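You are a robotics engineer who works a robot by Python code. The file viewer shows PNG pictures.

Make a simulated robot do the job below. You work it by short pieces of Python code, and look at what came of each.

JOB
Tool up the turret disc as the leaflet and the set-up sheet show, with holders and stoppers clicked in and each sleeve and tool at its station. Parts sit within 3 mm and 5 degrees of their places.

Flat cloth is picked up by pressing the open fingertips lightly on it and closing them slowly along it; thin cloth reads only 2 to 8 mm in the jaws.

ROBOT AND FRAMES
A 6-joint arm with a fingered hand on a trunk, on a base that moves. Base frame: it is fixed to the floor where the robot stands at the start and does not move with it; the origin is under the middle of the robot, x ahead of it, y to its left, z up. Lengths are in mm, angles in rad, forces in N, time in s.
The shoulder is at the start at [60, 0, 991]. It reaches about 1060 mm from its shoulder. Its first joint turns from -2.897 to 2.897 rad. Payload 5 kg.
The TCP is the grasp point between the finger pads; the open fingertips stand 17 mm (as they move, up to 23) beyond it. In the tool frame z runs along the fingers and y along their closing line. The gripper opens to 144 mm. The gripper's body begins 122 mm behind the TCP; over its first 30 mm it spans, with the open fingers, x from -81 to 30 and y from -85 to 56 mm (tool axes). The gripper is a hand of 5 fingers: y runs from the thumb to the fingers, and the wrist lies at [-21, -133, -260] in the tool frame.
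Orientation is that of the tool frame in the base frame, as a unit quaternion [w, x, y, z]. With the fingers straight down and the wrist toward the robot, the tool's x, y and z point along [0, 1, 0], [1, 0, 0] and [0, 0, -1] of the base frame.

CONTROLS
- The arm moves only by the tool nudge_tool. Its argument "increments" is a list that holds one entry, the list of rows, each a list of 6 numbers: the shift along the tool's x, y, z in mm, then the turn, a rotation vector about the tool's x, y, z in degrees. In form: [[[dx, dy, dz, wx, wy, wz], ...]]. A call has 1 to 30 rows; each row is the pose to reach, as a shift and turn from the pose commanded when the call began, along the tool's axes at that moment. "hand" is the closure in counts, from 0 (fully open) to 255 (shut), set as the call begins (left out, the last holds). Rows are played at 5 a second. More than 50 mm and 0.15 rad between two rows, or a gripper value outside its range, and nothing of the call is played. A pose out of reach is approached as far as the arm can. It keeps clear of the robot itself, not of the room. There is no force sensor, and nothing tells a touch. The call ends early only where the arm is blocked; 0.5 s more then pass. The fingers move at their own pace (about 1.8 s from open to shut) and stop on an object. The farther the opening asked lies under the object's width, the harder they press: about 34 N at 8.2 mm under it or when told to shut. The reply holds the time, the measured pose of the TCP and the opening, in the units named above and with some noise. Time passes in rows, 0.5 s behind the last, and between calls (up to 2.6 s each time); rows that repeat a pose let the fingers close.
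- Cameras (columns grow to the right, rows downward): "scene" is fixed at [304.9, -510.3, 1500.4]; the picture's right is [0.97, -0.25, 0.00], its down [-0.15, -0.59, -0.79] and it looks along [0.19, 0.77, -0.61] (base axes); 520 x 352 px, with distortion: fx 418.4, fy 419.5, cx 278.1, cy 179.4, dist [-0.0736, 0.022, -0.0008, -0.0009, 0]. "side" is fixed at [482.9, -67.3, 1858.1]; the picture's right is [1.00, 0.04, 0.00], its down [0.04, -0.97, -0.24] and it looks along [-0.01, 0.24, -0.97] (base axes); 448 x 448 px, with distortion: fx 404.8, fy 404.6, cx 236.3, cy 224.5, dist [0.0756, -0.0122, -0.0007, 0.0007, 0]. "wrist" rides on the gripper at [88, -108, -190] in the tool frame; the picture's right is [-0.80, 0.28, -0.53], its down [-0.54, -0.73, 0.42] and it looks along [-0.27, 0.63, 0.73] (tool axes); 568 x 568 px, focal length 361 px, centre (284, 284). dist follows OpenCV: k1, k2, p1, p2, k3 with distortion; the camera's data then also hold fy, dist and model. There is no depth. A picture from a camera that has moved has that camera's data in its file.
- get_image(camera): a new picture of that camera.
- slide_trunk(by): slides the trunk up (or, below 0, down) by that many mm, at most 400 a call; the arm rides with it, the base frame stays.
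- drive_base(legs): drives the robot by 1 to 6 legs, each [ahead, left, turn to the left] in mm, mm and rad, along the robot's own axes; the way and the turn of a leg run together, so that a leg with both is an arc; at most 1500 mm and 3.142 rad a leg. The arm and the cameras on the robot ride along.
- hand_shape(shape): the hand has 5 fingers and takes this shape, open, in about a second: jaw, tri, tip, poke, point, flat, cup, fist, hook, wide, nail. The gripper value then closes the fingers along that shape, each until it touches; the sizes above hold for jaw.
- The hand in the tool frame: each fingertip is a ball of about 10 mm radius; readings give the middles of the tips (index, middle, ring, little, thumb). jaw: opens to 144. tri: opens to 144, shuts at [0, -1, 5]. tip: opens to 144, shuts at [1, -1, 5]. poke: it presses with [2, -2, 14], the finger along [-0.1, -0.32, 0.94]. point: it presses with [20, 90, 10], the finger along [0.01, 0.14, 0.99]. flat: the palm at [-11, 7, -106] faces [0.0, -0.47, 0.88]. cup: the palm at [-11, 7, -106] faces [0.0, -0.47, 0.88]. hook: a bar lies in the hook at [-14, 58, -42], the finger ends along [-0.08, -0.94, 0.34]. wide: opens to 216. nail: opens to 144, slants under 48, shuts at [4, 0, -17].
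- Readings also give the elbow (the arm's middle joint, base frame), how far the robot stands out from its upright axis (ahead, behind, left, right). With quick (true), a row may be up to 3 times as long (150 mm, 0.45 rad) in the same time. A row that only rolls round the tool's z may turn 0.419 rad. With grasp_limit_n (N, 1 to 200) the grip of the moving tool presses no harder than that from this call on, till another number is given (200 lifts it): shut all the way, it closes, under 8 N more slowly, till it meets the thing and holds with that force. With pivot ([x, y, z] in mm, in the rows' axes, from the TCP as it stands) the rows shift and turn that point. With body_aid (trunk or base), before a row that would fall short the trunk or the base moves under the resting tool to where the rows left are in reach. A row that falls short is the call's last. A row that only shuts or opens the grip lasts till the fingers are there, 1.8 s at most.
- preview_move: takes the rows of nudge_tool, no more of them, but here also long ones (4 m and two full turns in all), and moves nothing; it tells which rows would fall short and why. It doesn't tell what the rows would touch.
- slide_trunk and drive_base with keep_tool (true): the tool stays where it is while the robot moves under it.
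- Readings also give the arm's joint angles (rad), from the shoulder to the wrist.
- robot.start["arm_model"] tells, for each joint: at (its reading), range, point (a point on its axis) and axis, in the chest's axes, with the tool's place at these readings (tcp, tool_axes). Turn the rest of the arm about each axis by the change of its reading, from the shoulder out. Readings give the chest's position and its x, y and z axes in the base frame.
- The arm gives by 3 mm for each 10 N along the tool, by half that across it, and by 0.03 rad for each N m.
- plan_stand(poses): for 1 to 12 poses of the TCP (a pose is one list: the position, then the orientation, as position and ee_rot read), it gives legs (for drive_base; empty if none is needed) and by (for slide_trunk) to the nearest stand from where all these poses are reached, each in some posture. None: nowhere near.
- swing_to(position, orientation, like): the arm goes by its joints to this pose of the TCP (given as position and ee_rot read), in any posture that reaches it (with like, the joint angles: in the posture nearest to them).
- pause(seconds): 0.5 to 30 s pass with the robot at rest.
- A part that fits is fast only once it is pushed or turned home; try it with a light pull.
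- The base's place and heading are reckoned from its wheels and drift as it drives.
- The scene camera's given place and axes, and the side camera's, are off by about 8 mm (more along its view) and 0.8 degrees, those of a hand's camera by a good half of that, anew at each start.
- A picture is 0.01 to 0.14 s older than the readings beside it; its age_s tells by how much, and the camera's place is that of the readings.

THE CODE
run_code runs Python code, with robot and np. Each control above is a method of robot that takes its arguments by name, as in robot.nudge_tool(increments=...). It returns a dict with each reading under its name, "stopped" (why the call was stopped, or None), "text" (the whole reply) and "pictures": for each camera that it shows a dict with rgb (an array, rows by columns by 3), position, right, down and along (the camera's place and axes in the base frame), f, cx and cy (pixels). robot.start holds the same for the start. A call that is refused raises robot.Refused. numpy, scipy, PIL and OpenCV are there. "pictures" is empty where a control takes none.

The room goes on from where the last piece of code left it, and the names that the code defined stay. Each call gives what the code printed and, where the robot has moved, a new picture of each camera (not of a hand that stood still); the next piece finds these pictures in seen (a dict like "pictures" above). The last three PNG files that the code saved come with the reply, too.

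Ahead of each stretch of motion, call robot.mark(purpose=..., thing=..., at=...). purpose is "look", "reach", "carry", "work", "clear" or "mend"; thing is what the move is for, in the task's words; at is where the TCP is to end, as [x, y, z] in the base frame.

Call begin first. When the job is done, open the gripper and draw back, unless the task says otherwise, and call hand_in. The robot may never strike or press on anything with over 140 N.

Request:
begin()

```text
The code runs in /workdir/runs/start0.
clock: 0.0
position: [531.2, 89.0, 1065.4]
ee_rot: [0.0, 0.707, 0.707, 0.001]
gripper_width: 143.4
shape: jaw
fingertips: [[8.8, 81.5, 4.5], [-15.5, 82.6, 5.4], [-38.4, 83.9, -0.4], [-61.0, 80.0, -26.2], [0.1, -83.3, 2.1]]
joint angles: [-0.197, -0.302, 0.0, 2.004, -0.414, 0.944, 0.021]
elbow: [-5.2, -13.1, 1340.2]
trunk travel left (down, up): [-400.0, 190.0]
robot x, y, heading: [1.8, -2.9, -0.001]
stands out: [639.0, 319.0, 319.0, 319.0]
chest position: [0.0, 0.7, 991.6]
chest axes: [[1.0, 0.0, -0.0004], [0.0, 1.0, -0.0006], [0.0004, 0.0006, 1.0]]
at 0 s; pictures: scene, wrist, side
```

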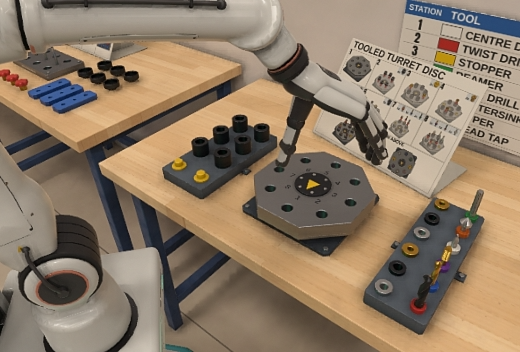

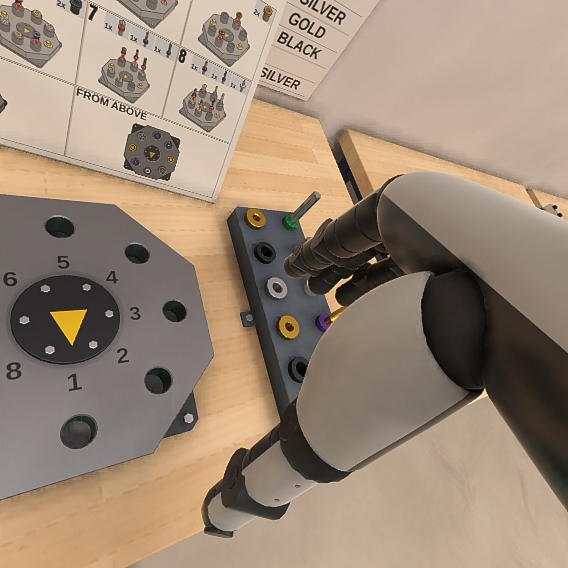

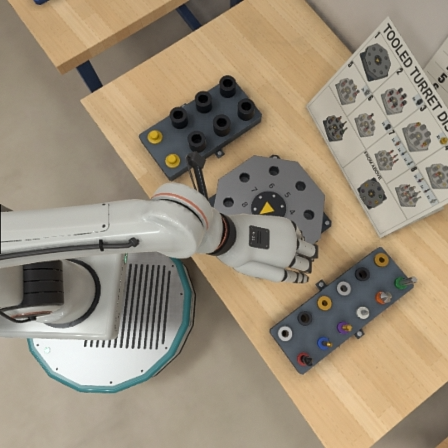

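```python
import cv2, json, os
from PIL import Image
print(os.getcwd())
S=robot.start
print({k:v for k,v in S.items() if k not in('pictures','text')})
for k,p in S['pictures'].items():
    print(k,{a:b for a,b in p.items() if a!='rgb'})
def up(img,name,s=3,box=None):
    a=img if box is None else img[box[1]:box[3],box[0]:box[2]]
    im=Image.fromarray(np.ascontiguousarray(a)); im=im.resize((int(im.width*s),int(im.height*s)),Image.BICUBIC); im.save(name)
up(S['pictures']['scene']['rgb'],'scene.png',3)
up(S['pictures']['side']['rgb'],'side.png',3)
up(S['pictures']['wrist']['rgb'],'wrist.png',2.5)
```

```text
/workdir/runs/start0
{'stopped': None, 'clock': 0.0, 'position': [531.2, 89.0, 1065.4], 'ee_rot': [0.0, 0.707, 0.707, 0.001], 'gripper_width': 143.4, 'shape': 'jaw', 'fingertips': [[8.8, 81.5, 4.5], [-15.5, 82.6, 5.4], [-38.4, 83.9, -0.4], [-61.0, 80.0, -26.2], [0.1, -83.3, 2.1]], 'joint angles': [-0.197, -0.302, 0.0, 2.004, -0.414, 0.944, 0.021], 'elbow': [-5.2, -13.1, 1340.2], 'trunk travel left (down, up)': [-400.0, 190.0], 'robot x, y, heading': [1.8, -2.9, -0.001], 'stands out': [639.0, 319.0, 319.0, 319.0], 'chest position': [0.0, 0.7, 991.6], 'chest axes': [[1.0, 0.0, -0.0004], [0.0, 1.0, -0.0006], [0.0004, 0.0006, 1.0]], 'arm_model': {'at': [-0.19705, -0.30159, 0.0, 2.00416, -0.41347, 0.94387, 0.02147], 'range': [[-2.86234, 2.86234], [-1.46608, 2.05949], [0.0, 0.0], [0.03491, 2.56563], [-2.86234, 2.86234], [-2.86234, 2.86234], [-3.00197, 3.00197]], 'point': [[59.7, -0.5, -171.4], [59.6, -0.5, 0.3], [28.7, -6.8, 101.6], [-6.9, -14.0, 349.6], [125.8, 12.5, 371.2], [397.0, 66.6, 334.7], [439.2, 66.7, 278.8]], 'axis': [[0.0004, 0.0006, -1.0], [-0.1958, 0.9806, 0.0005], [0.0, 0.0, 0.0], [-0.1958, 0.9806, 0.0005], [0.9722, 0.1941, -0.131], [0.2863, 0.866, -0.41], [0.6022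, 0.0005, -0.7984]], 'slides': [False, False, False, False, False, False, False], 'tcp': [530.4, 88.1, 74.6], 'tool_axes': [[-0.0001, 1.0, 0.0005], [1.0, 0.0001, 0.0005], [0.0005, 0.0005, -1.0]]}}
scene {'position': array([ 304.9, -510.3, 1500.4]), 'right': array([ 0.9694, -0.2454,  0.    ]), 'down': array([-0.1503, -0.5935, -0.7907]), 'along': array([ 0.1941,  0.7665, -0.6122]), 'f': 418.4, 'cx': 278.1, 'cy': 179.4, 'fy': 419.5, 'dist': array([-0.0736,  0.022 , -0.0008, -0.0009,  0.    ]), 'model': 'radial', 'age_s': 0.033}
wrist {'position': array([ 423.5,  178.9, 1253.7]), 'right': array([ 0.2831, -0.7971,  0.5334]), 'down': array([-0.7258, -0.5416, -0.4241]), 'along': array([ 0.6268, -0.2671, -0.732 ]), 'f': 361.4, 'cx': 284.0, 'cy': 284.0, 'age_s': 0.037}
side {'position': array([ 482.9,  -67.3, 1858.1]), 'right': array([0.9991, 0.0422, 0.    ]), 'down': array([ 0.0409, -0.9687, -0.2447]), 'along': array([-0.0103,  0.2445, -0.9696]), 'f': 404.8, 'cx': 236.3, 'cy': 224.5, 'fy': 404.6, 'dist': array([ 0.0756, -0.0122, -0.0007,  0.0007,  0.    ]), 'model': 'radial', 'age_s': 0.032}
at 0 s; pictures: scene.png, side.png, wrist.png
```

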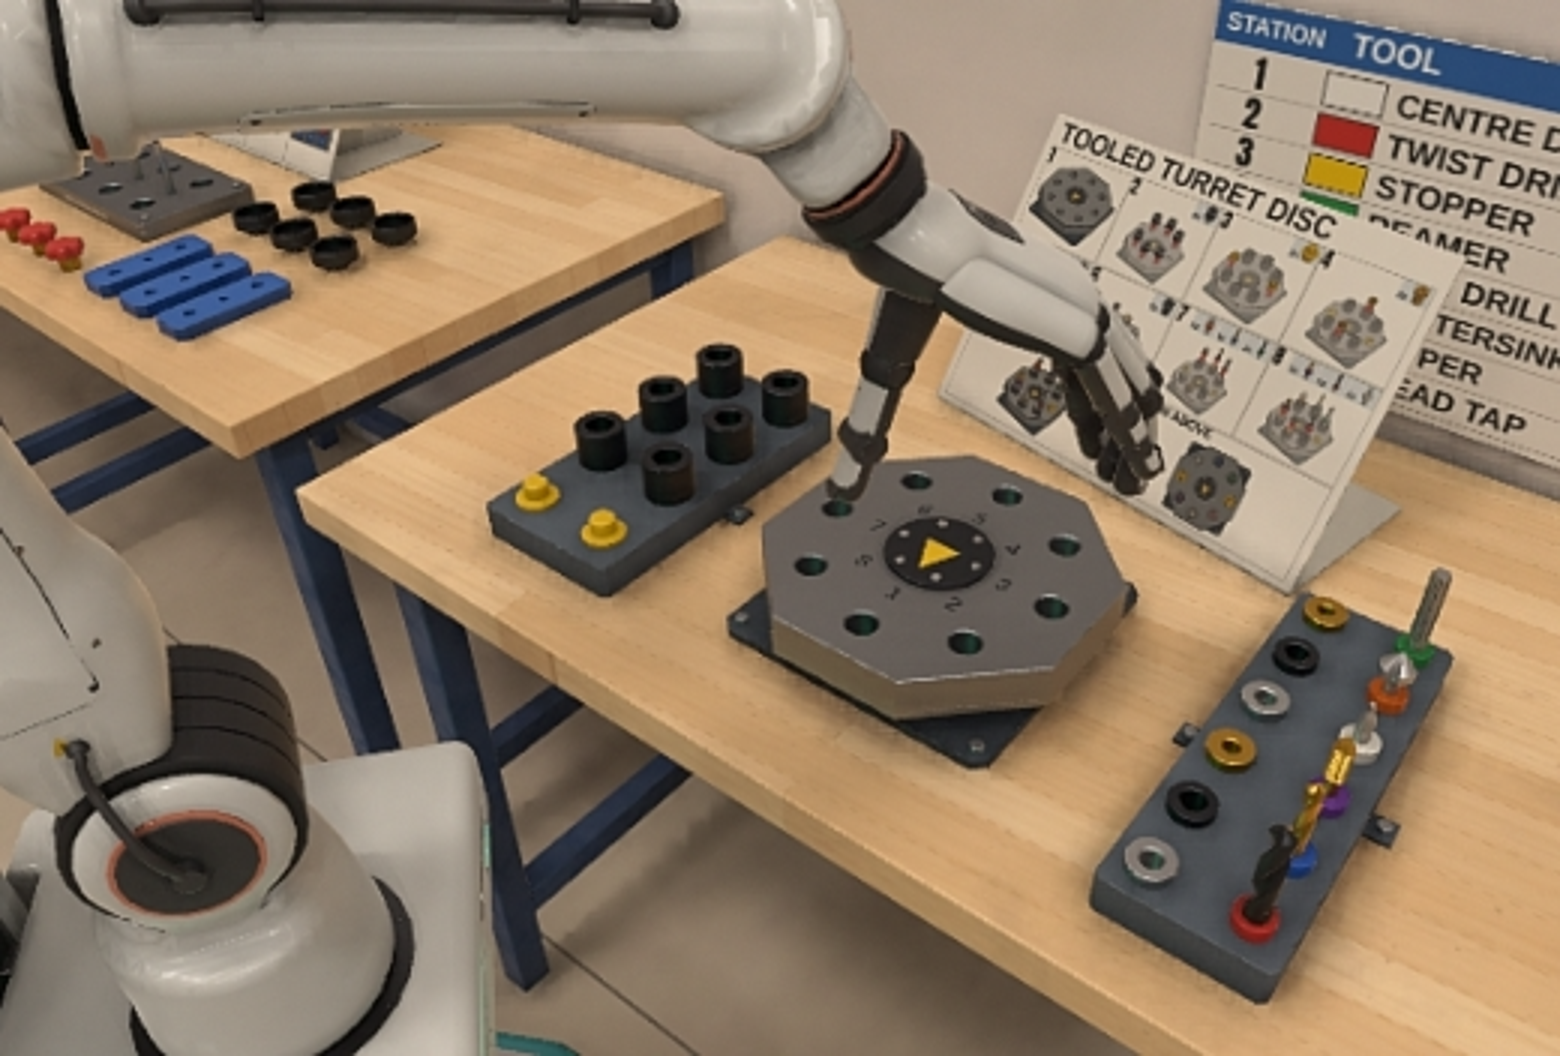

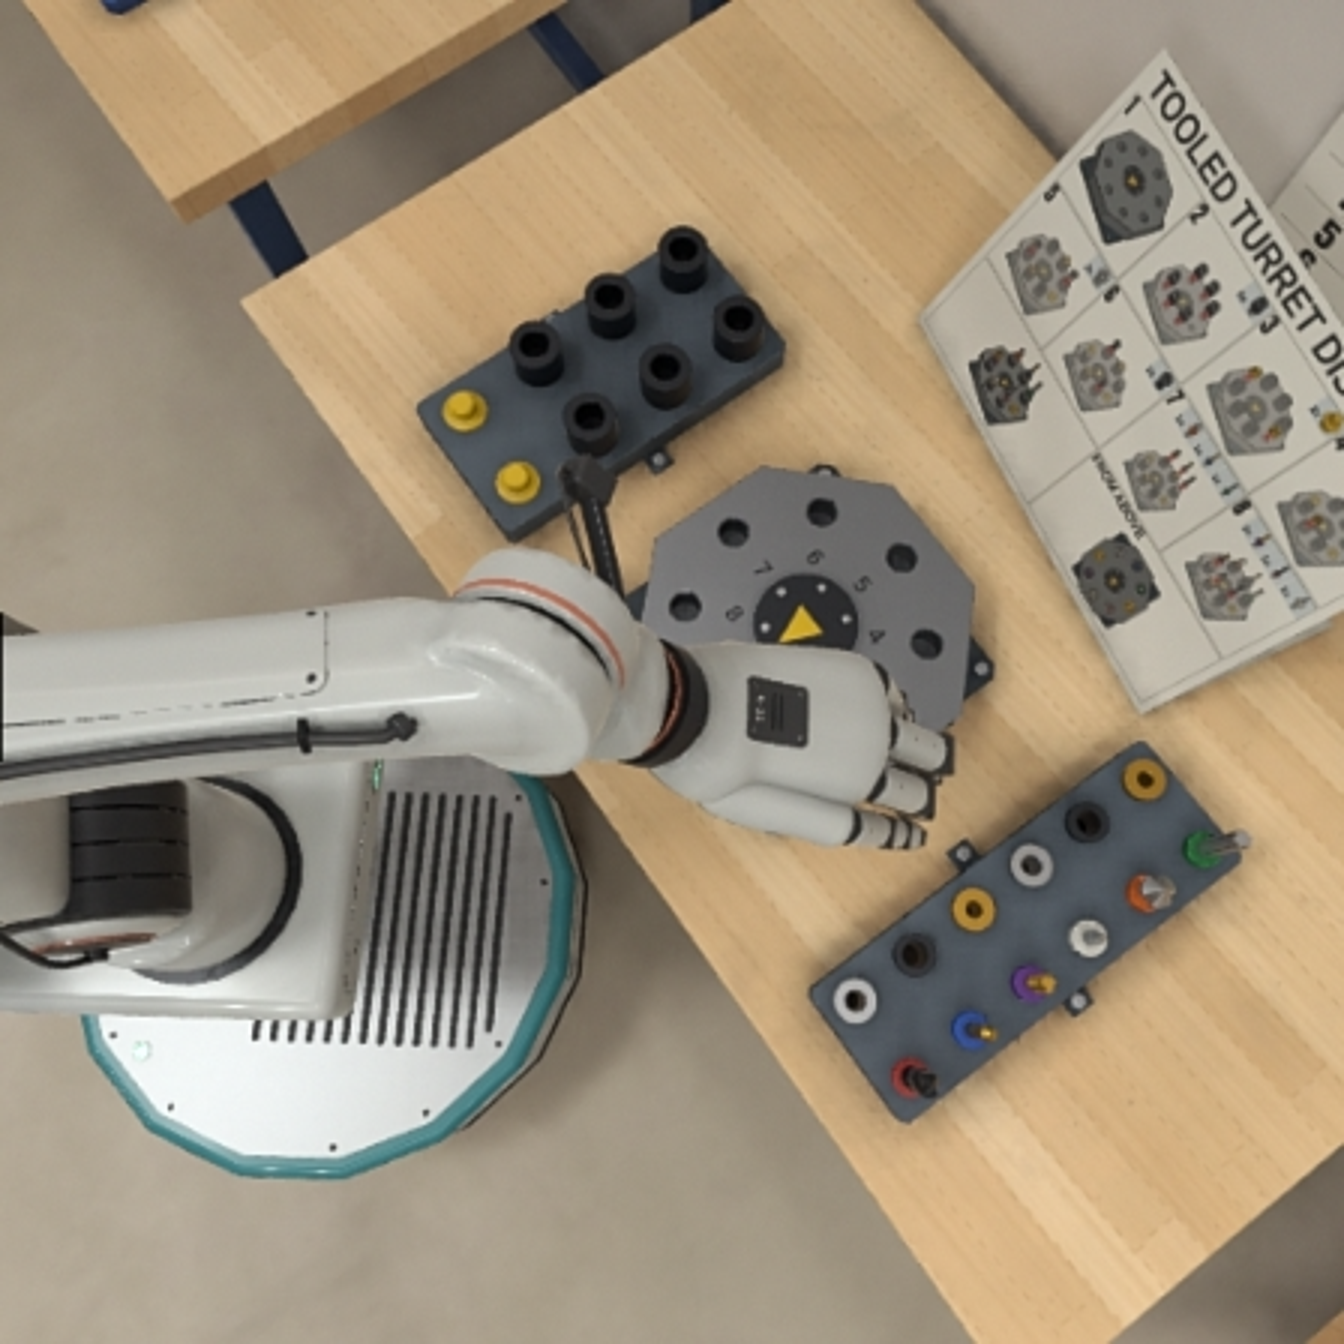

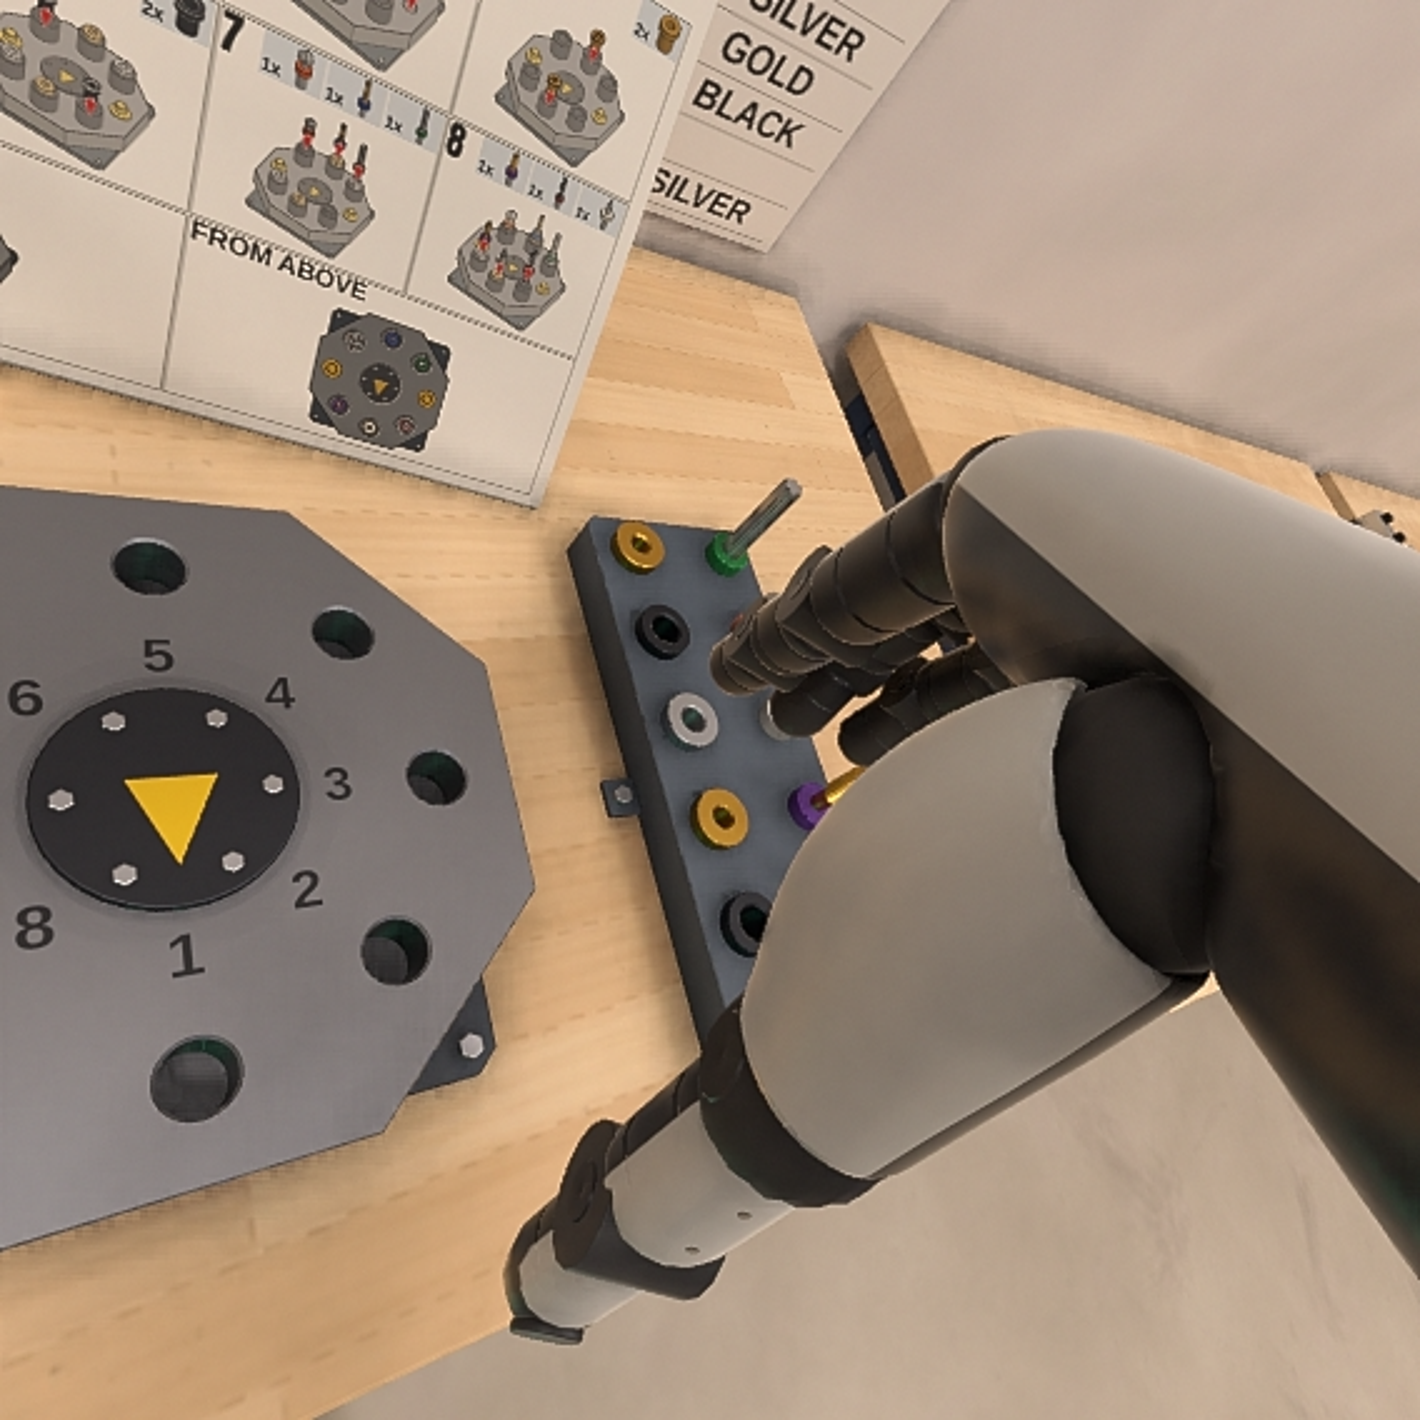

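```python
def grab(cam,n=6):
    ps=[robot.get_image(camera=cam) for i in range(n)]
    P=[r['pictures'][cam] for r in ps]
    p=dict(P[-1]); p['rgb']=np.mean([q['rgb'].astype(float) for q in P],0).round().astype(np.uint8)
    for k in ('position','right','down','along'): p[k]=np.mean([q[k] for q in P],0)
    p['read']={k:v for k,v in ps[-1].items() if k not in('pictures','text')}
    p['all']=P
    return p
import time
t=time.time()
A0={c:grab(c,8) for c in ('scene','side','wrist')}
print(time.time()-t, A0['wrist']['read'])
print([q['position'] for q in A0['wrist']['all']])
up(A0['scene']['rgb'],'a.png',6,(300,0,520,210))
up(A0['side']['rgb'],'b.png',6,(295,10,448,245))
up(A0['wrist']['rgb'],'c.png',4,(0,0,380,220))
```

```text
7.301186561584473 {'stopped': None, 'taken': ''}
[array([ 423.5,  178.9, 1253.7]), array([ 423.5,  178.9, 1253.7]), array([ 423.5,  178.9, 1253.7]), array([ 423.5,  178.9, 1253.7]), array([ 423.5,  178.9, 1253.7]), array([ 423.5,  178.9, 1253.7]), array([ 423.5,  178.9, 1253.7]), array([ 423.5,  178.9, 1253.7])]
at 0 s; pictures: a.png, b.png, c.png
```

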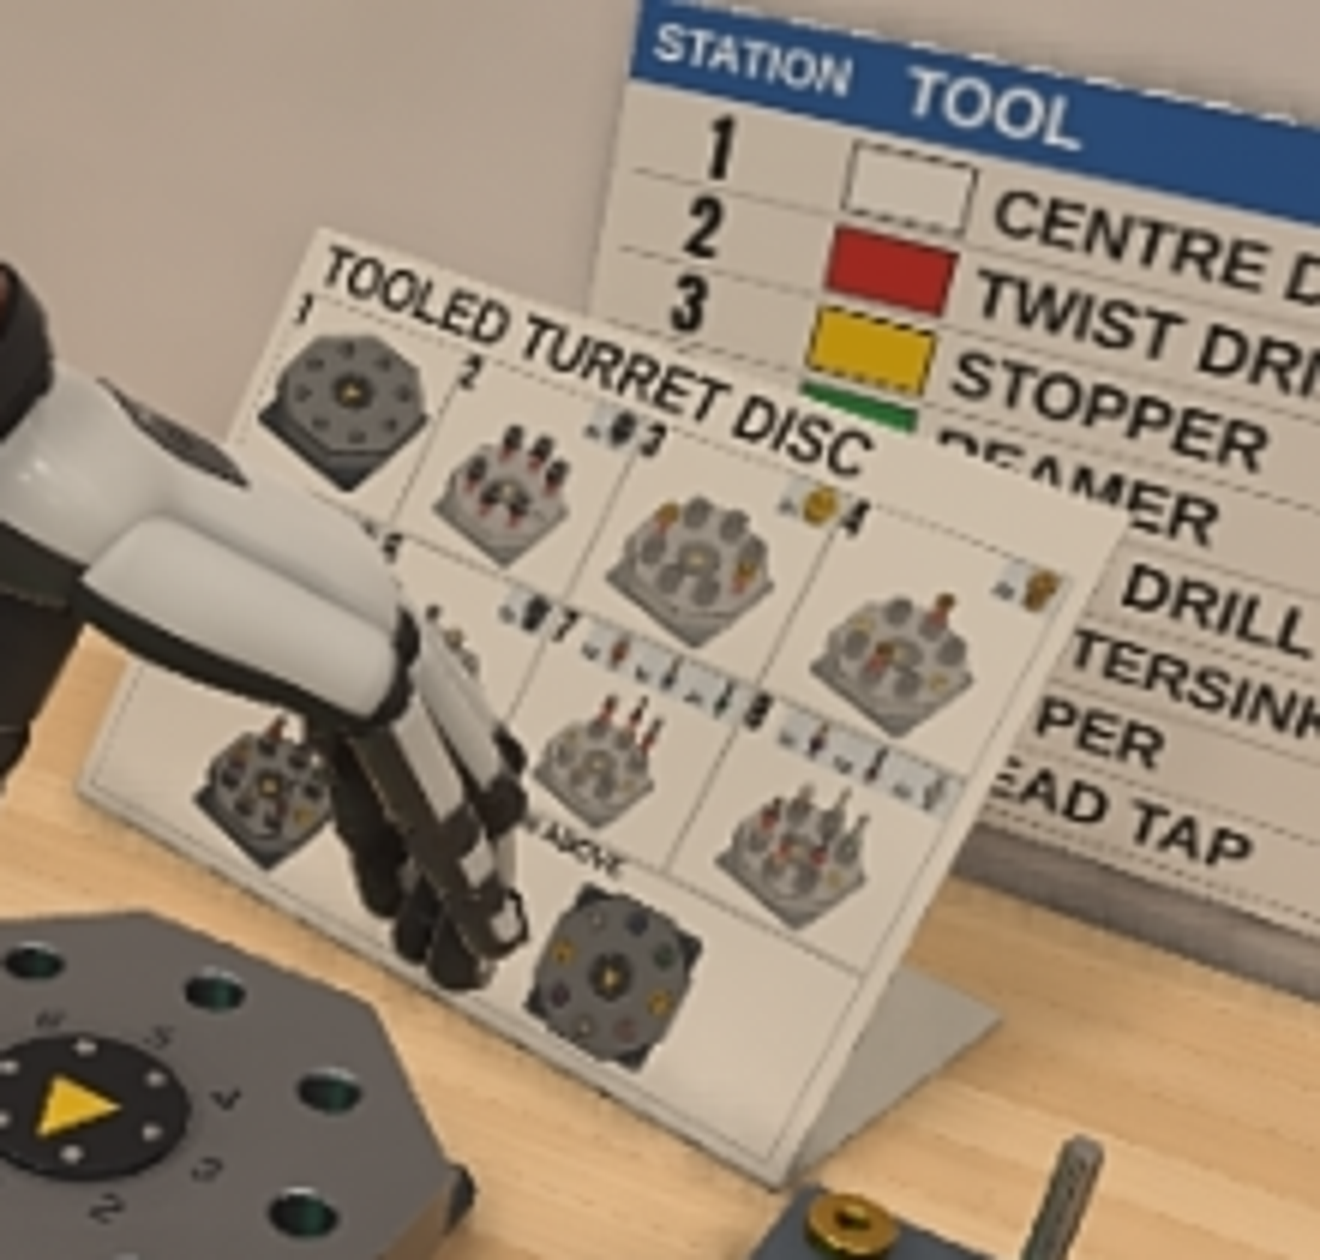

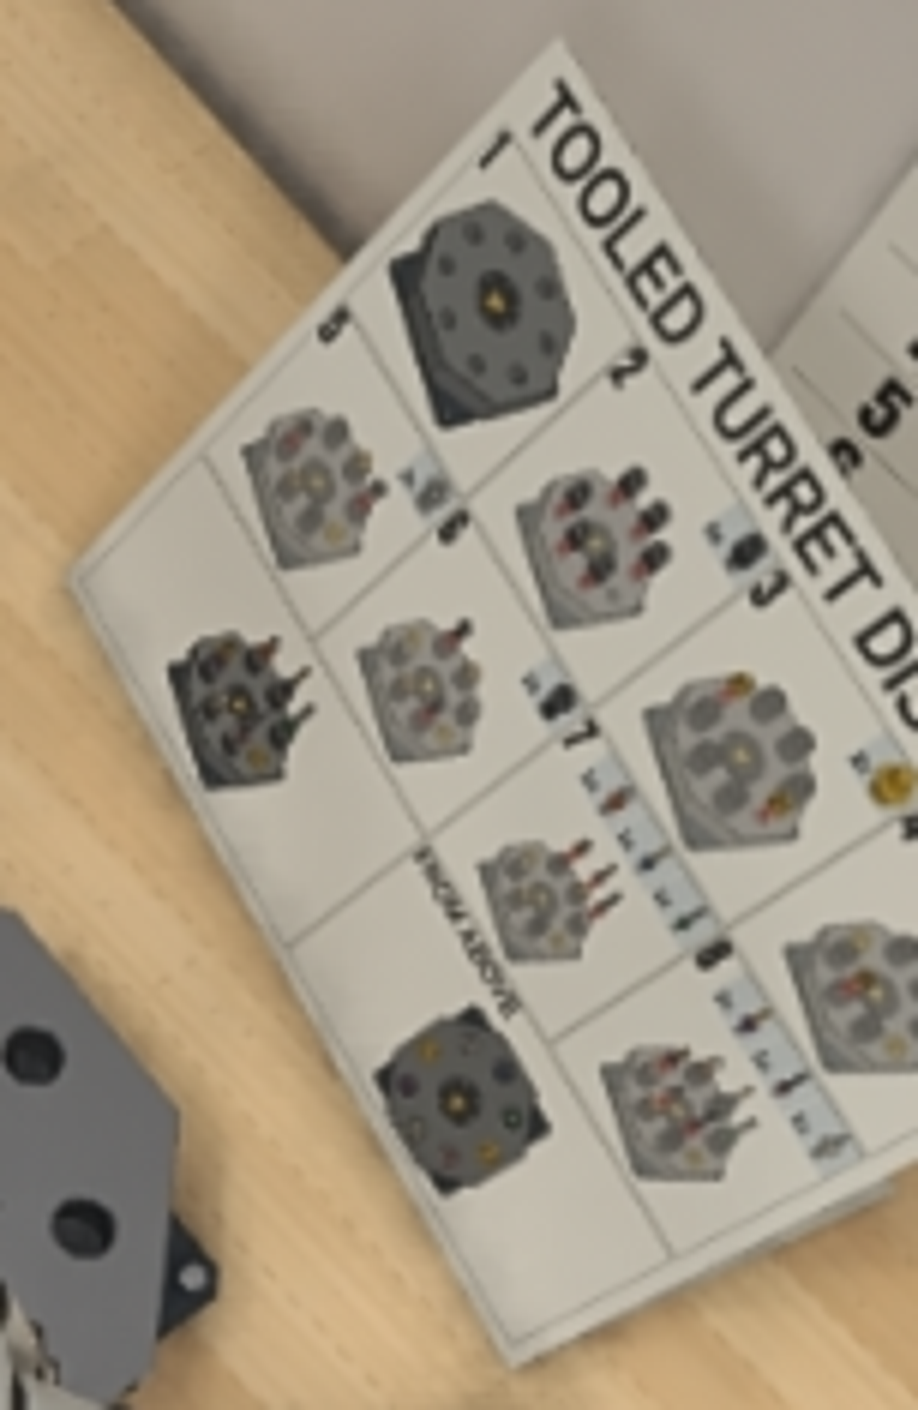

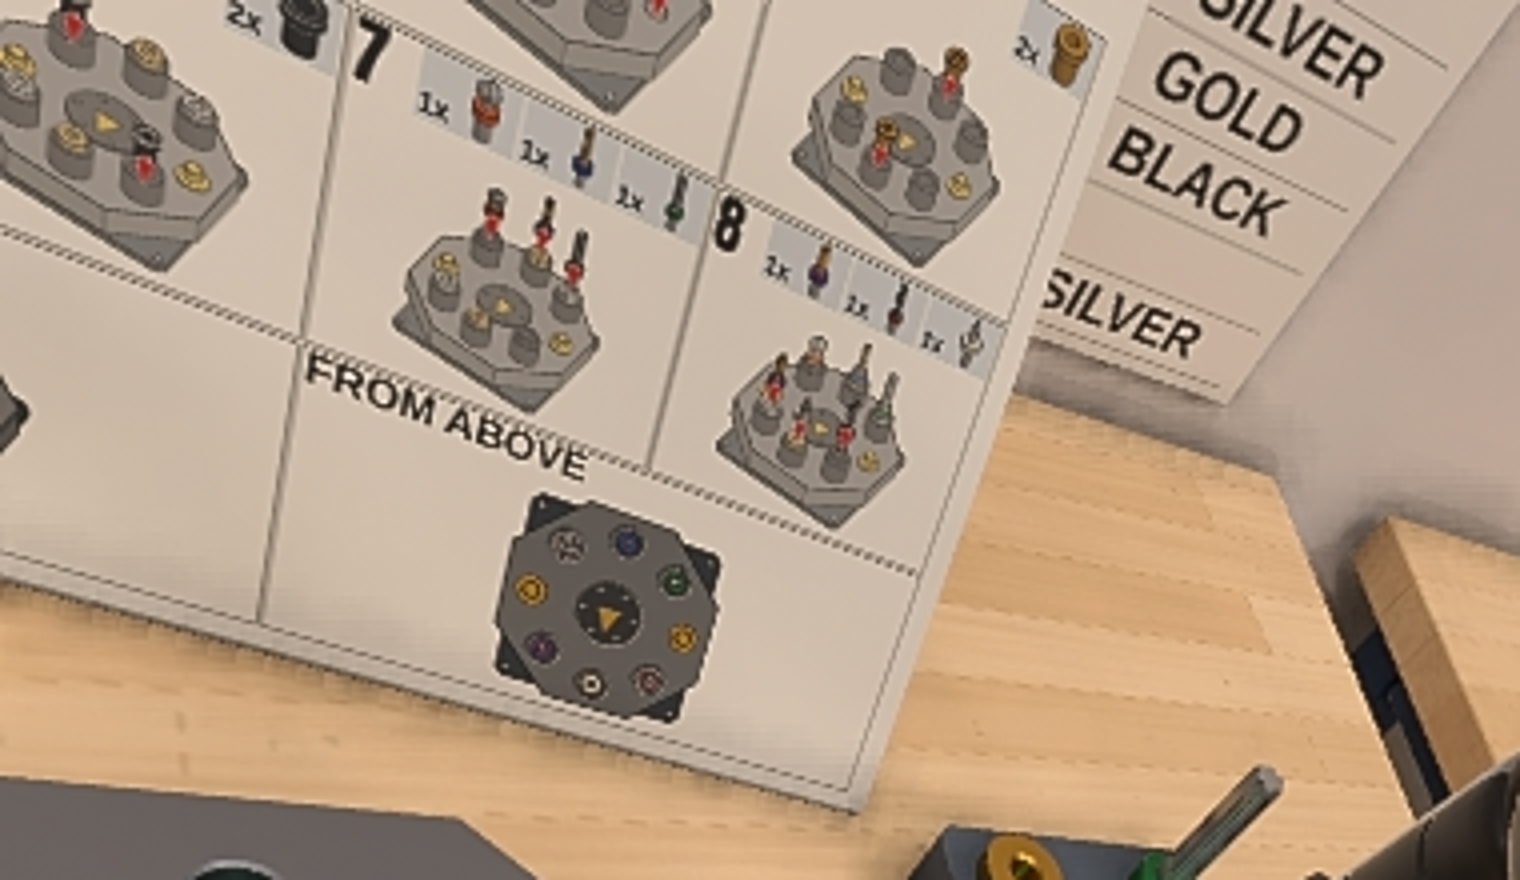

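```python
from scipy.spatial.transform import Rotation as Rot
from scipy.optimize import least_squares
np.set_printoptions(precision=2,suppress=True,linewidth=160)
def camR(p):
    R=np.stack([p['right'],p['down'],p['along']],1); u,s,v=np.linalg.svd(R); return u@v
def proj(p,X):
    X=np.atleast_2d(np.asarray(X,float)); Y=(X-p['position'])@camR(p)
    x=Y[:,0]/Y[:,2]; y=Y[:,1]/Y[:,2]
    if 'dist' in p:
        k1,k2,p1,p2,k3=p['dist']; r2=x*x+y*y; d=1+k1*r2+k2*r2**2+k3*r2**3
        x,y=x*d+2*p1*x*y+p2*(r2+2*x*x), y*d+p1*(r2+2*y*y)+2*p2*x*y
    return np.stack([p['f']*x+p['cx'],p.get('fy',p['f'])*y+p['cy']],1)
def ray(p,uv):
    uv=np.atleast_2d(np.asarray(uv,float))
    K=np.array([[p['f'],0,p['cx']],[0,p.get('fy',p['f']),p['cy']],[0,0,1]])
    n=cv2.undistortPoints(uv.reshape(-1,1,2),K,np.array(p.get('dist',np.zeros(5)),float)).reshape(-1,2)
    d=np.c_[n,np.ones(len(n))]@camR(p).T
    return d/np.linalg.norm(d,axis=1)[:,None]
def onz(p,uv,z):
    d=ray(p,uv); t=(z-p['position'][2])/d[:,2]; return p['position']+d*t[:,None]
def tri(obs):
    A=np.zeros((3,3));b=np.zeros(3)
    for p,uv in obs:
        d=ray(p,uv)[0]; M=np.eye(3)-np.outer(d,d); A+=M;b+=M@p['position']
    X=np.linalg.solve(A,b)
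    return X,[proj(p,X)[0]-uv for p,uv in obs]
sc=dict(h1=(861,623),h2=(965,641),h3=(1051,606),h4=(1064,545),h5=(1006,495),h6=(916,481),h7=(836,507),h8=(811,565),
 s1=(1151,860),s2=(1192,802),s3=(1231,747),s4=(1265,697),s5=(1296,653),s6=(1326,610),
 H1=(600,422),H2=(662,388),H3=(719,355),H4=(667,457),H5=(728,417),H6=(785,381),Y1=(536,483),Y2=(603,519),tc=(298,490),reamer=(1441,574))
sd=dict(h8=(684,606),h7=(733,532),h6=(821,512),h5=(901,557),h4=(926,643),
 s1=(854,1000),s2=(913,954),s3=(973,909),s4=(1031,864),s5=(1087,821),s6=(1145,778),
 H1=(534,346),H2=(609,298),H3=(683,250),H4=(589,416),H5=(665,368),H6=(740,319),Y1=(463,406),Y2=(516,477),tc=(241,301),reamer=(1241,840))
wr=dict(h1=(197,1078),h2=(395,950),h3=(436,777),h4=(343,633),h5=(149,566),s3=(722,816),s4=(691,718),s5=(663,630),s6=(639,544),reamer=(791,488))
for k in sc:
    obs=[(A0['scene'],np.array(sc[k])/3)]
    if k in sd: obs.append((A0['side'],np.array(sd[k])/3))
    if k in wr: obs.append((A0['wrist'],np.array(wr[k])/2.5))
    if len(obs)>1:
        X,e=tri(obs); print(k,X,np.array(e).ravel())
```

```text
h1 [486.73 166.43 875.9 ] [ -4.36   0.77   8.76 -10.26]
h2 [556.97 128.72 873.37] [-3.94  1.44  5.61 -7.85]
h3 [635.42 151.35 870.1 ] [-3.36  1.88  4.32 -6.4 ]
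h4 [664.11 215.99 877.02] [-6.2   1.    4.57 -0.58  5.97  0.43]
h5 [641.88 291.41 878.29] [-6.07  0.75  4.16 -0.83  8.4   0.53]
h6 [572.8  316.52 891.83] [-4.8  -0.65  4.41  1.97]
h7 [498.56 295.52 893.17] [-4.66 -0.72  4.22  1.79]
h8 [461.   228.76 892.32] [-5.22 -0.83  4.53  1.9 ]
s1 [605.79 -81.39 870.54] [-5.66 -0.72  3.9   2.42]
s2 [652.2  -44.63 869.41] [-5.57 -0.63  3.99  2.47]
s3 [704.7   -1.01 856.43] [-6.07  1.13  4.81  0.02  3.01  0.95]
s4 [752.65  37.63 855.42] [-5.98  1.16  4.94 -0.12  3.13  1.18]
s5 [799.81  75.1  853.79] [-6.02  1.17  5.08 -0.15  3.2   1.23]
s6 [848.49 113.06 854.32] [-5.92  1.11  5.21 -0.22  3.19  1.51]
H1 [322.59 451.69 907.67] [-4.68 -1.04  4.66  1.8 ]
H2 [383.96 501.99 903.92] [-4.61 -0.99  4.68  1.92]
H3 [446.   552.13 902.22] [-4.44 -0.91  4.6   1.97]
H4 [372.93 392.21 900.82] [-4.87 -0.98  4.67  1.83]
H5 [435.02 438.89 902.49] [-4.48 -0.85  4.4   1.81]
H6 [497.81 488.1  901.94] [-4.32 -0.77  4.35  1.85]
Y1 [260.94 404.78 884.78] [-4.67 -1.04  4.53  1.61]
Y2 [311.4  341.92 882.55] [-4.9  -1.    4.57  1.66]
tc [ 40.07 522.17 836.4 ] [-5.06 -1.31  5.27  1.73]
reamer [891.65  56.77 926.73] [-5.85  1.23  5.81 -0.49  3.08  2.49]
at 0 s; pictures: none, as the robot has not moved
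```

```python
up(A0['scene']['rgb'],'a.png',10,(355,180,495,340))
up(A0['scene']['rgb'],'b.png',11,(155,105,290,205))
up(A0['wrist']['rgb'],'c.png',4,(0,170,350,500))
```

```text
at 0 s; pictures: a.png, b.png, c.png
```

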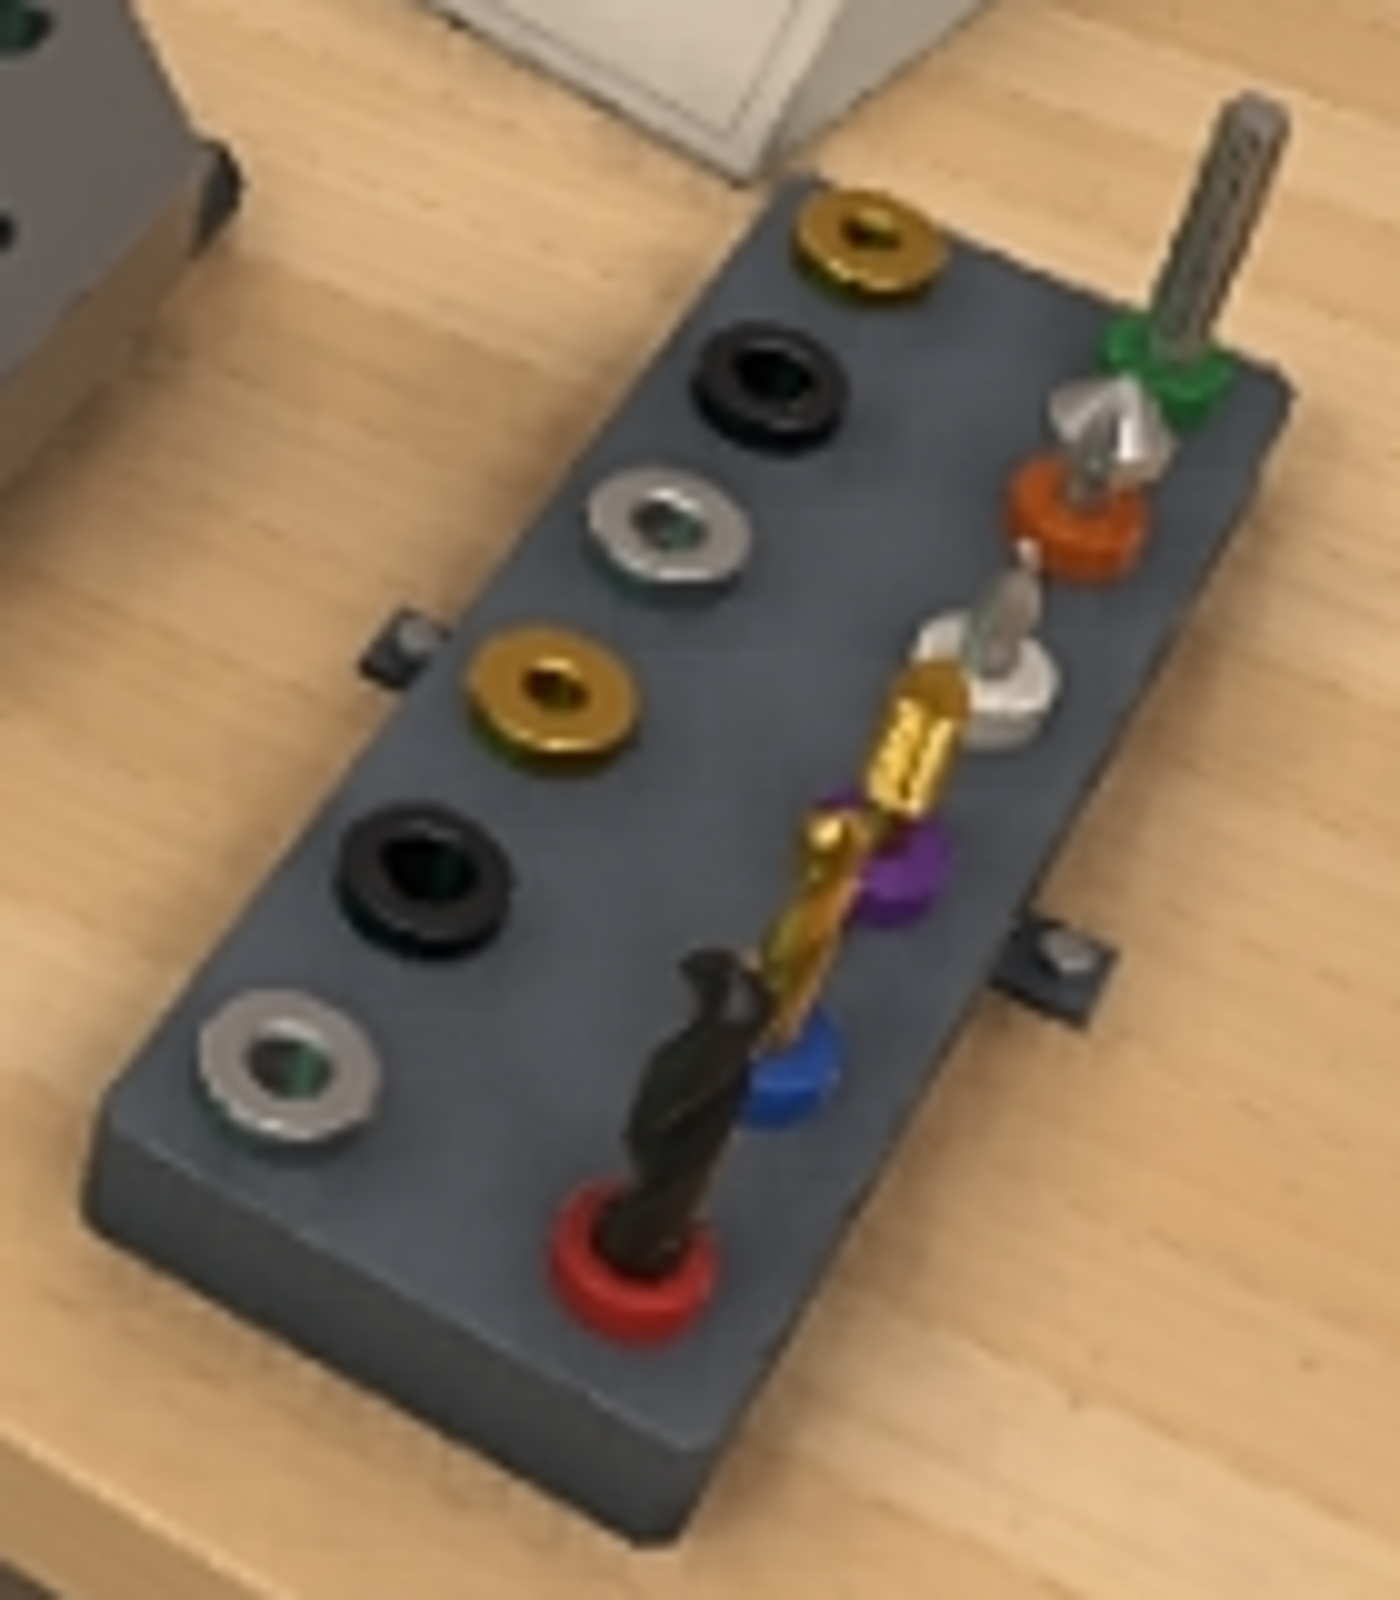

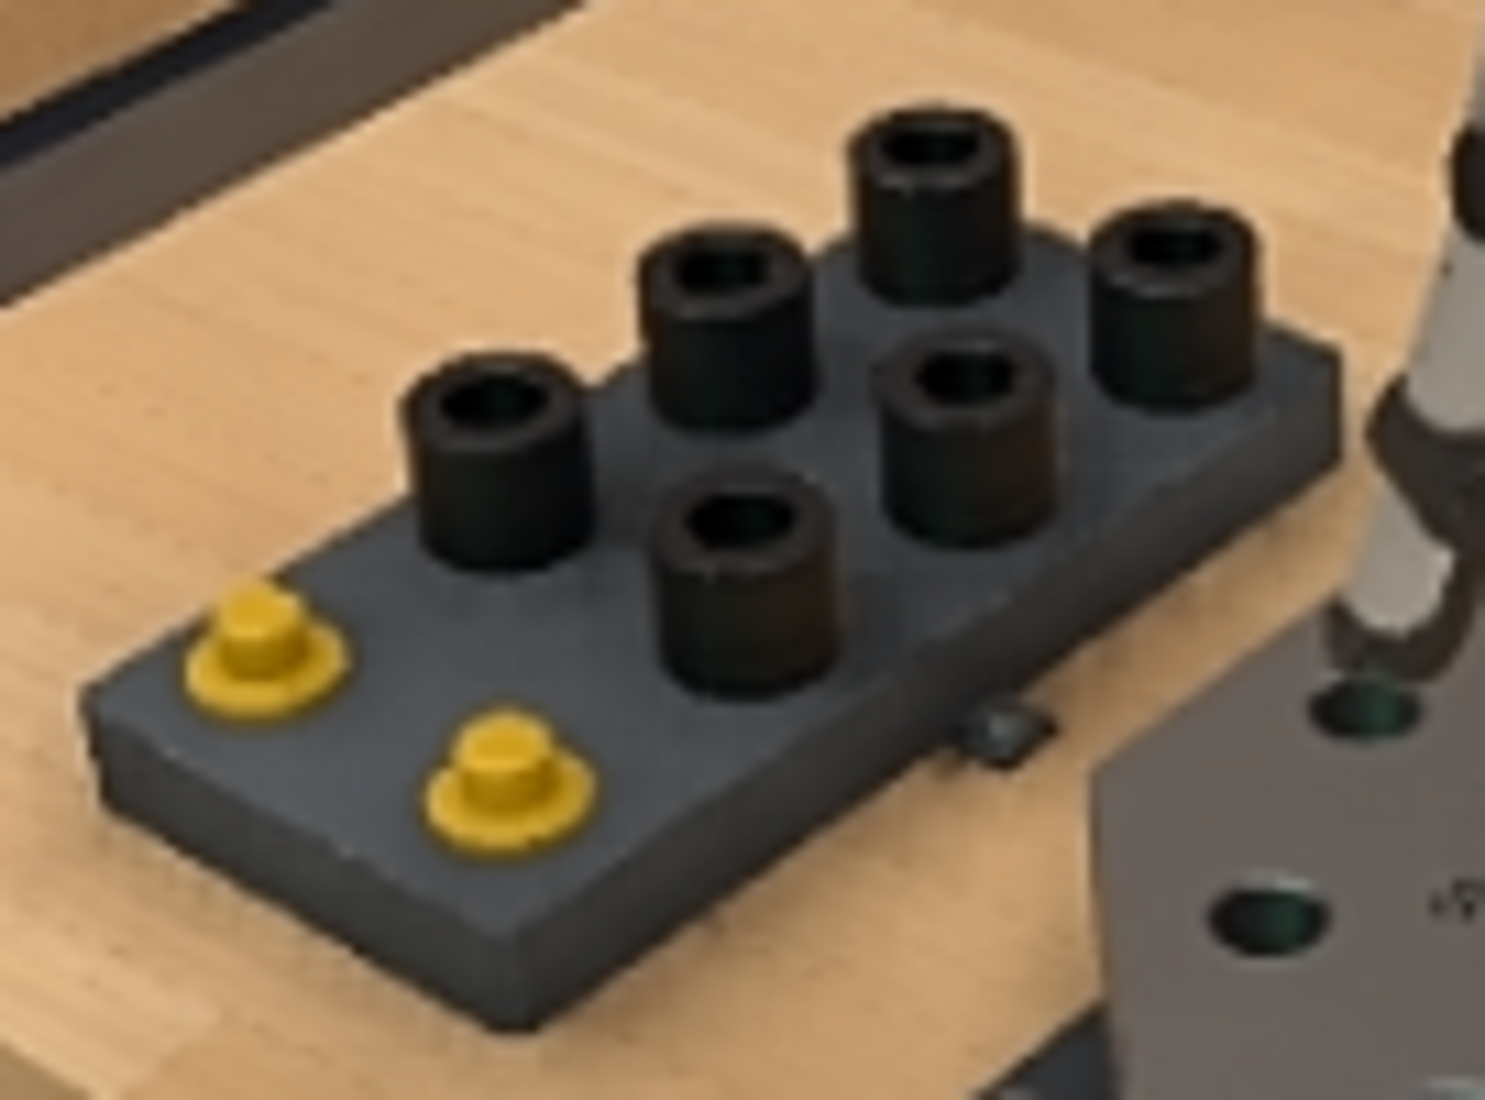

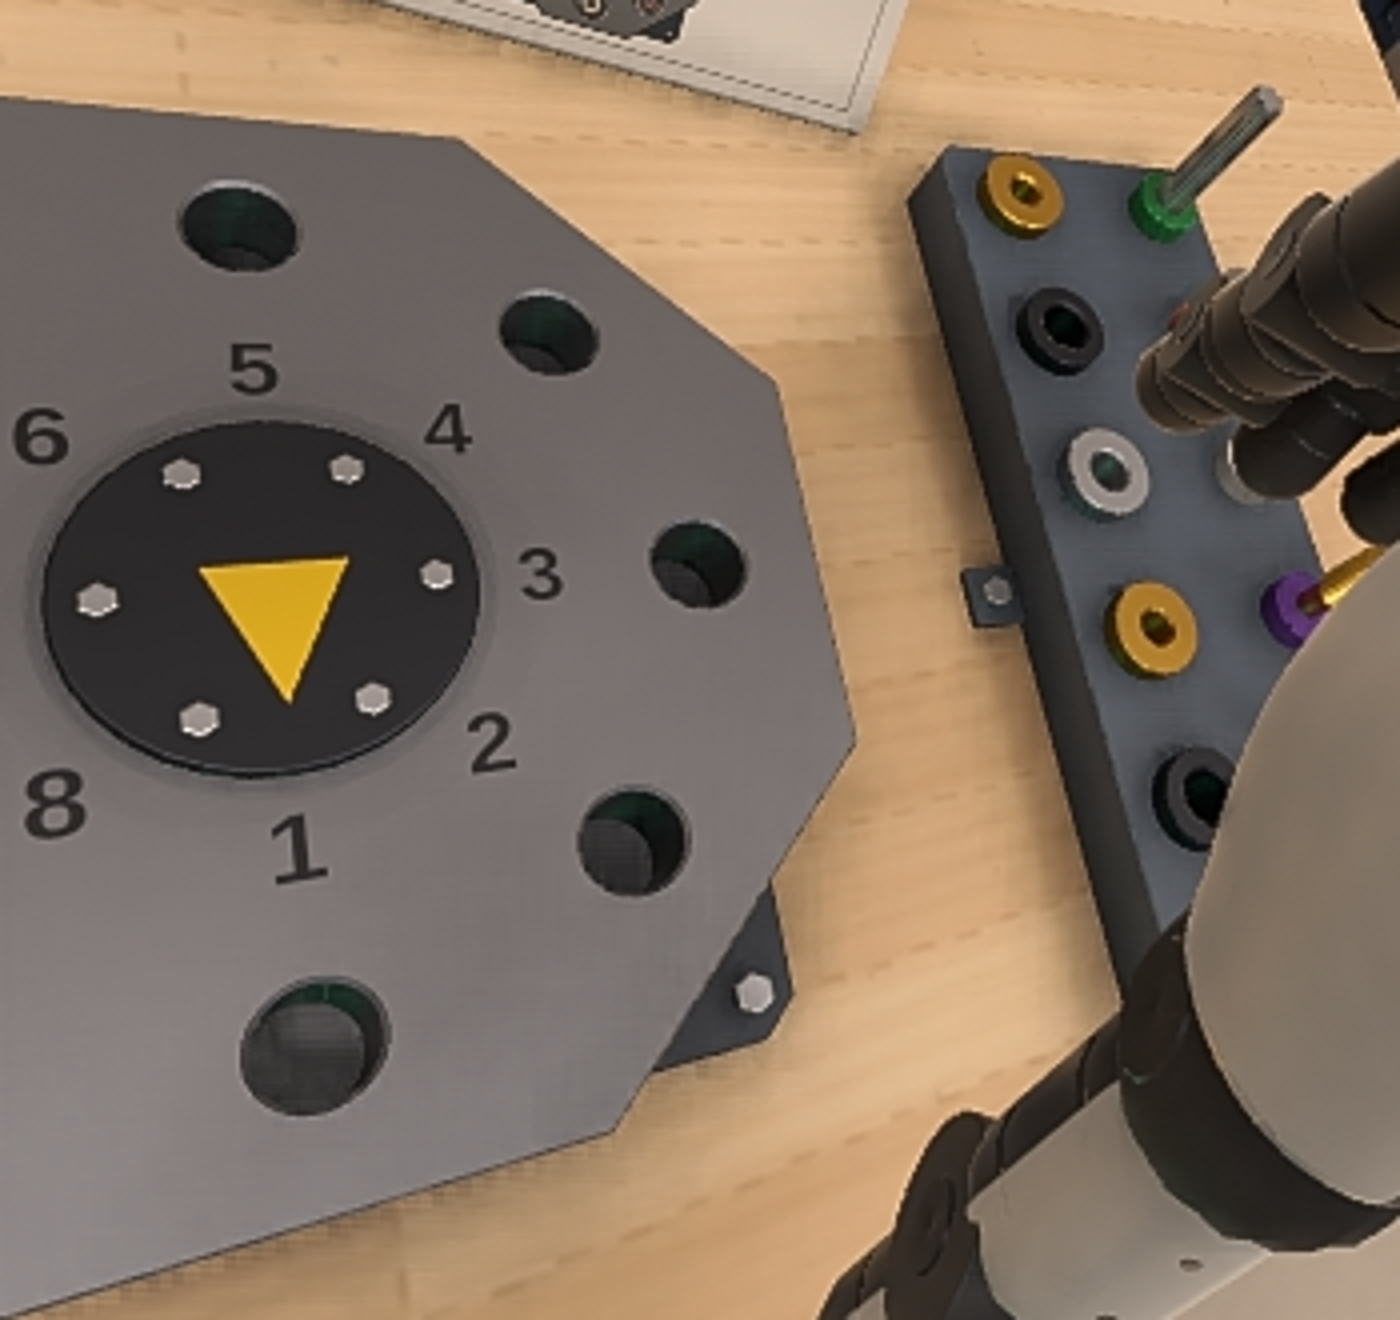

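```python
def adj(p,d):
    q=dict(p); R=camR(p)@Rot.from_rotvec(np.radians(d[3:])).as_matrix()
    q['position']=p['position']+camR(p)@d[:3]; q['right'],q['down'],q['along']=R.T; return q
sc.update({k:((355+v[0]/10)*3,(180+v[1]/10)*3) for k,v in dict(s1=(289,1063),s2=(424,872),s3=(553,689),s4=(669,522),s5=(771,376),s6=(873,235)).items()})
sc.update({k:((155+v[0]/11)*3,(105+v[1]/11)*3) for k,v in dict(H1=(494,402),H2=(723,272),H3=(932,147),H4=(742,521),H5=(966,380),H6=(1174,246),Y1=(260,612),Y2=(505,739),h7=(1364,707),h8=(1269,915)).items()})
wr.update({k:(v[0]/4*2.5,(170+v[1]/4)*2.5) for k,v in dict(h1=(315,1045),h2=(634,840),h3=(699,563),h4=(549,332),h5=(239,226),s3=(1157,626),s4=(1107,469),s5=(1064,325),s6=(1025,189)).items()})
def pts0(x):
    cx,cy,zd,r,a=x[18:23]; P={}
    for i in range(8): P['h%d'%(i+1)]=np.array([cx+r*np.cos(np.radians(a+180+45*i)),cy+r*np.sin(np.radians(a+180+45*i)),zd])
    zs,zH,zY=x[23:26]; j=26
    for k in free:
        z={'s':zs,'H':zH,'Y':zY}[k[0]]; P[k]=np.array([x[j],x[j+1],z]); j+=2
    P['tc']=x[j:j+3];P['reamer']=x[j+3:j+6]
    return P
free=['s%d'%i for i in range(1,7)]+['H%d'%i for i in range(1,7)]+['Y1','Y2']
x0=np.r_[np.zeros(18),565,225,880,98,38,855,903,883]
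for k in free+['tc','reamer']:
    X,_=tri([(A0['scene'],np.array(sc[k])/3),(A0['side'],np.array(sd[k])/3)]); x0=np.r_[x0,X[:2] if k in free else X]
def res0(x):
    P=pts0(x); r=[]
    for i,(c,o,s) in enumerate((('scene',sc,3),('side',sd,3),('wrist',wr,2.5))):
        q=adj(A0[c],x[6*i:6*i+6]); ks=list(o)
        r.append(((proj(q,[P[k] for k in ks])-np.array([o[k] for k in ks])/s)/0.4).ravel())
        r.append(x[6*i:6*i+6]/(np.array([6,6,9,.6,.6,.6])*(0.55 if c=='wrist' else 1)))
    return np.concatenate(r)
s=least_squares(res0,x0); print(s.cost,len(s.fun)); print(s.x[:18].reshape(3,6),s.x[18:26])
print(np.sqrt(np.diag(np.linalg.inv(s.jac.T@s.jac)))[18:30])
P0=pts0(s.x); X0=s.x
for k,v in P0.items(): print(k,v)
qs=adj(A0['side'],X0[6:12]); qc=adj(A0['scene'],X0[:6])
print('leaflet',onz(qs,np.array([[920,320],[1142,712]])/3,P0['tc'][2]), tri([(qs,np.array([1164,48])/3),(qc,np.array([1061,114])/3)]))
```

```text
8.079909524033528 128
[[-6.57  0.41 -0.15  0.05 -0.71 -0.4 ]
 [ 1.63 -3.4  -1.28  0.07  0.35 -0.38]
 [ 1.34 -0.2   3.48 -0.   -0.04  0.18]] [558.57 230.83 880.5  102.23  38.65 859.23 888.97 873.21]
[4.06 3.84 5.97 1.09 0.26 6.13 6.49 6.6  4.16 3.74 4.44 3.69]
h1 [478.73 166.98 880.5 ]
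h2 [547.26 129.23 880.5 ]
h3 [622.42 150.99 880.5 ]
h4 [660.17 219.52 880.5 ]
h5 [638.41 294.67 880.5 ]
h6 [569.88 332.43 880.5 ]
h7 [494.72 310.67 880.5 ]
h8 [456.97 242.14 880.5 ]
s1 [607.66 -71.19 859.23]
s2 [653.91 -33.9  859.23]
s3 [702.26   4.1  859.23]
s4 [749.43  42.67 859.23]
s5 [795.84  79.95 859.23]
s6 [844.09 117.49 859.23]
H1 [312.9  471.59 888.97]
H2 [375.63 521.29 888.97]
H3 [438.51 572.25 888.97]
H4 [365.73 407.12 888.97]
H5 [428.45 456.13 888.97]
H6 [491.88 506.91 888.97]
Y1 [251.73 418.54 873.21]
Y2 [303.84 354.28 873.21]
tc [ 25.   537.99 820.32]
reamer [887.23  62.66 930.15]
leaflet [[663.03 554.17 820.32]
 [857.94 183.5  820.32]] (array([ 795.18,  624.84, 1082.69]), [array([0.59, 0.22]), array([-0.47, -0.03])])
at 0 s; pictures: none, as the robot has not moved
```

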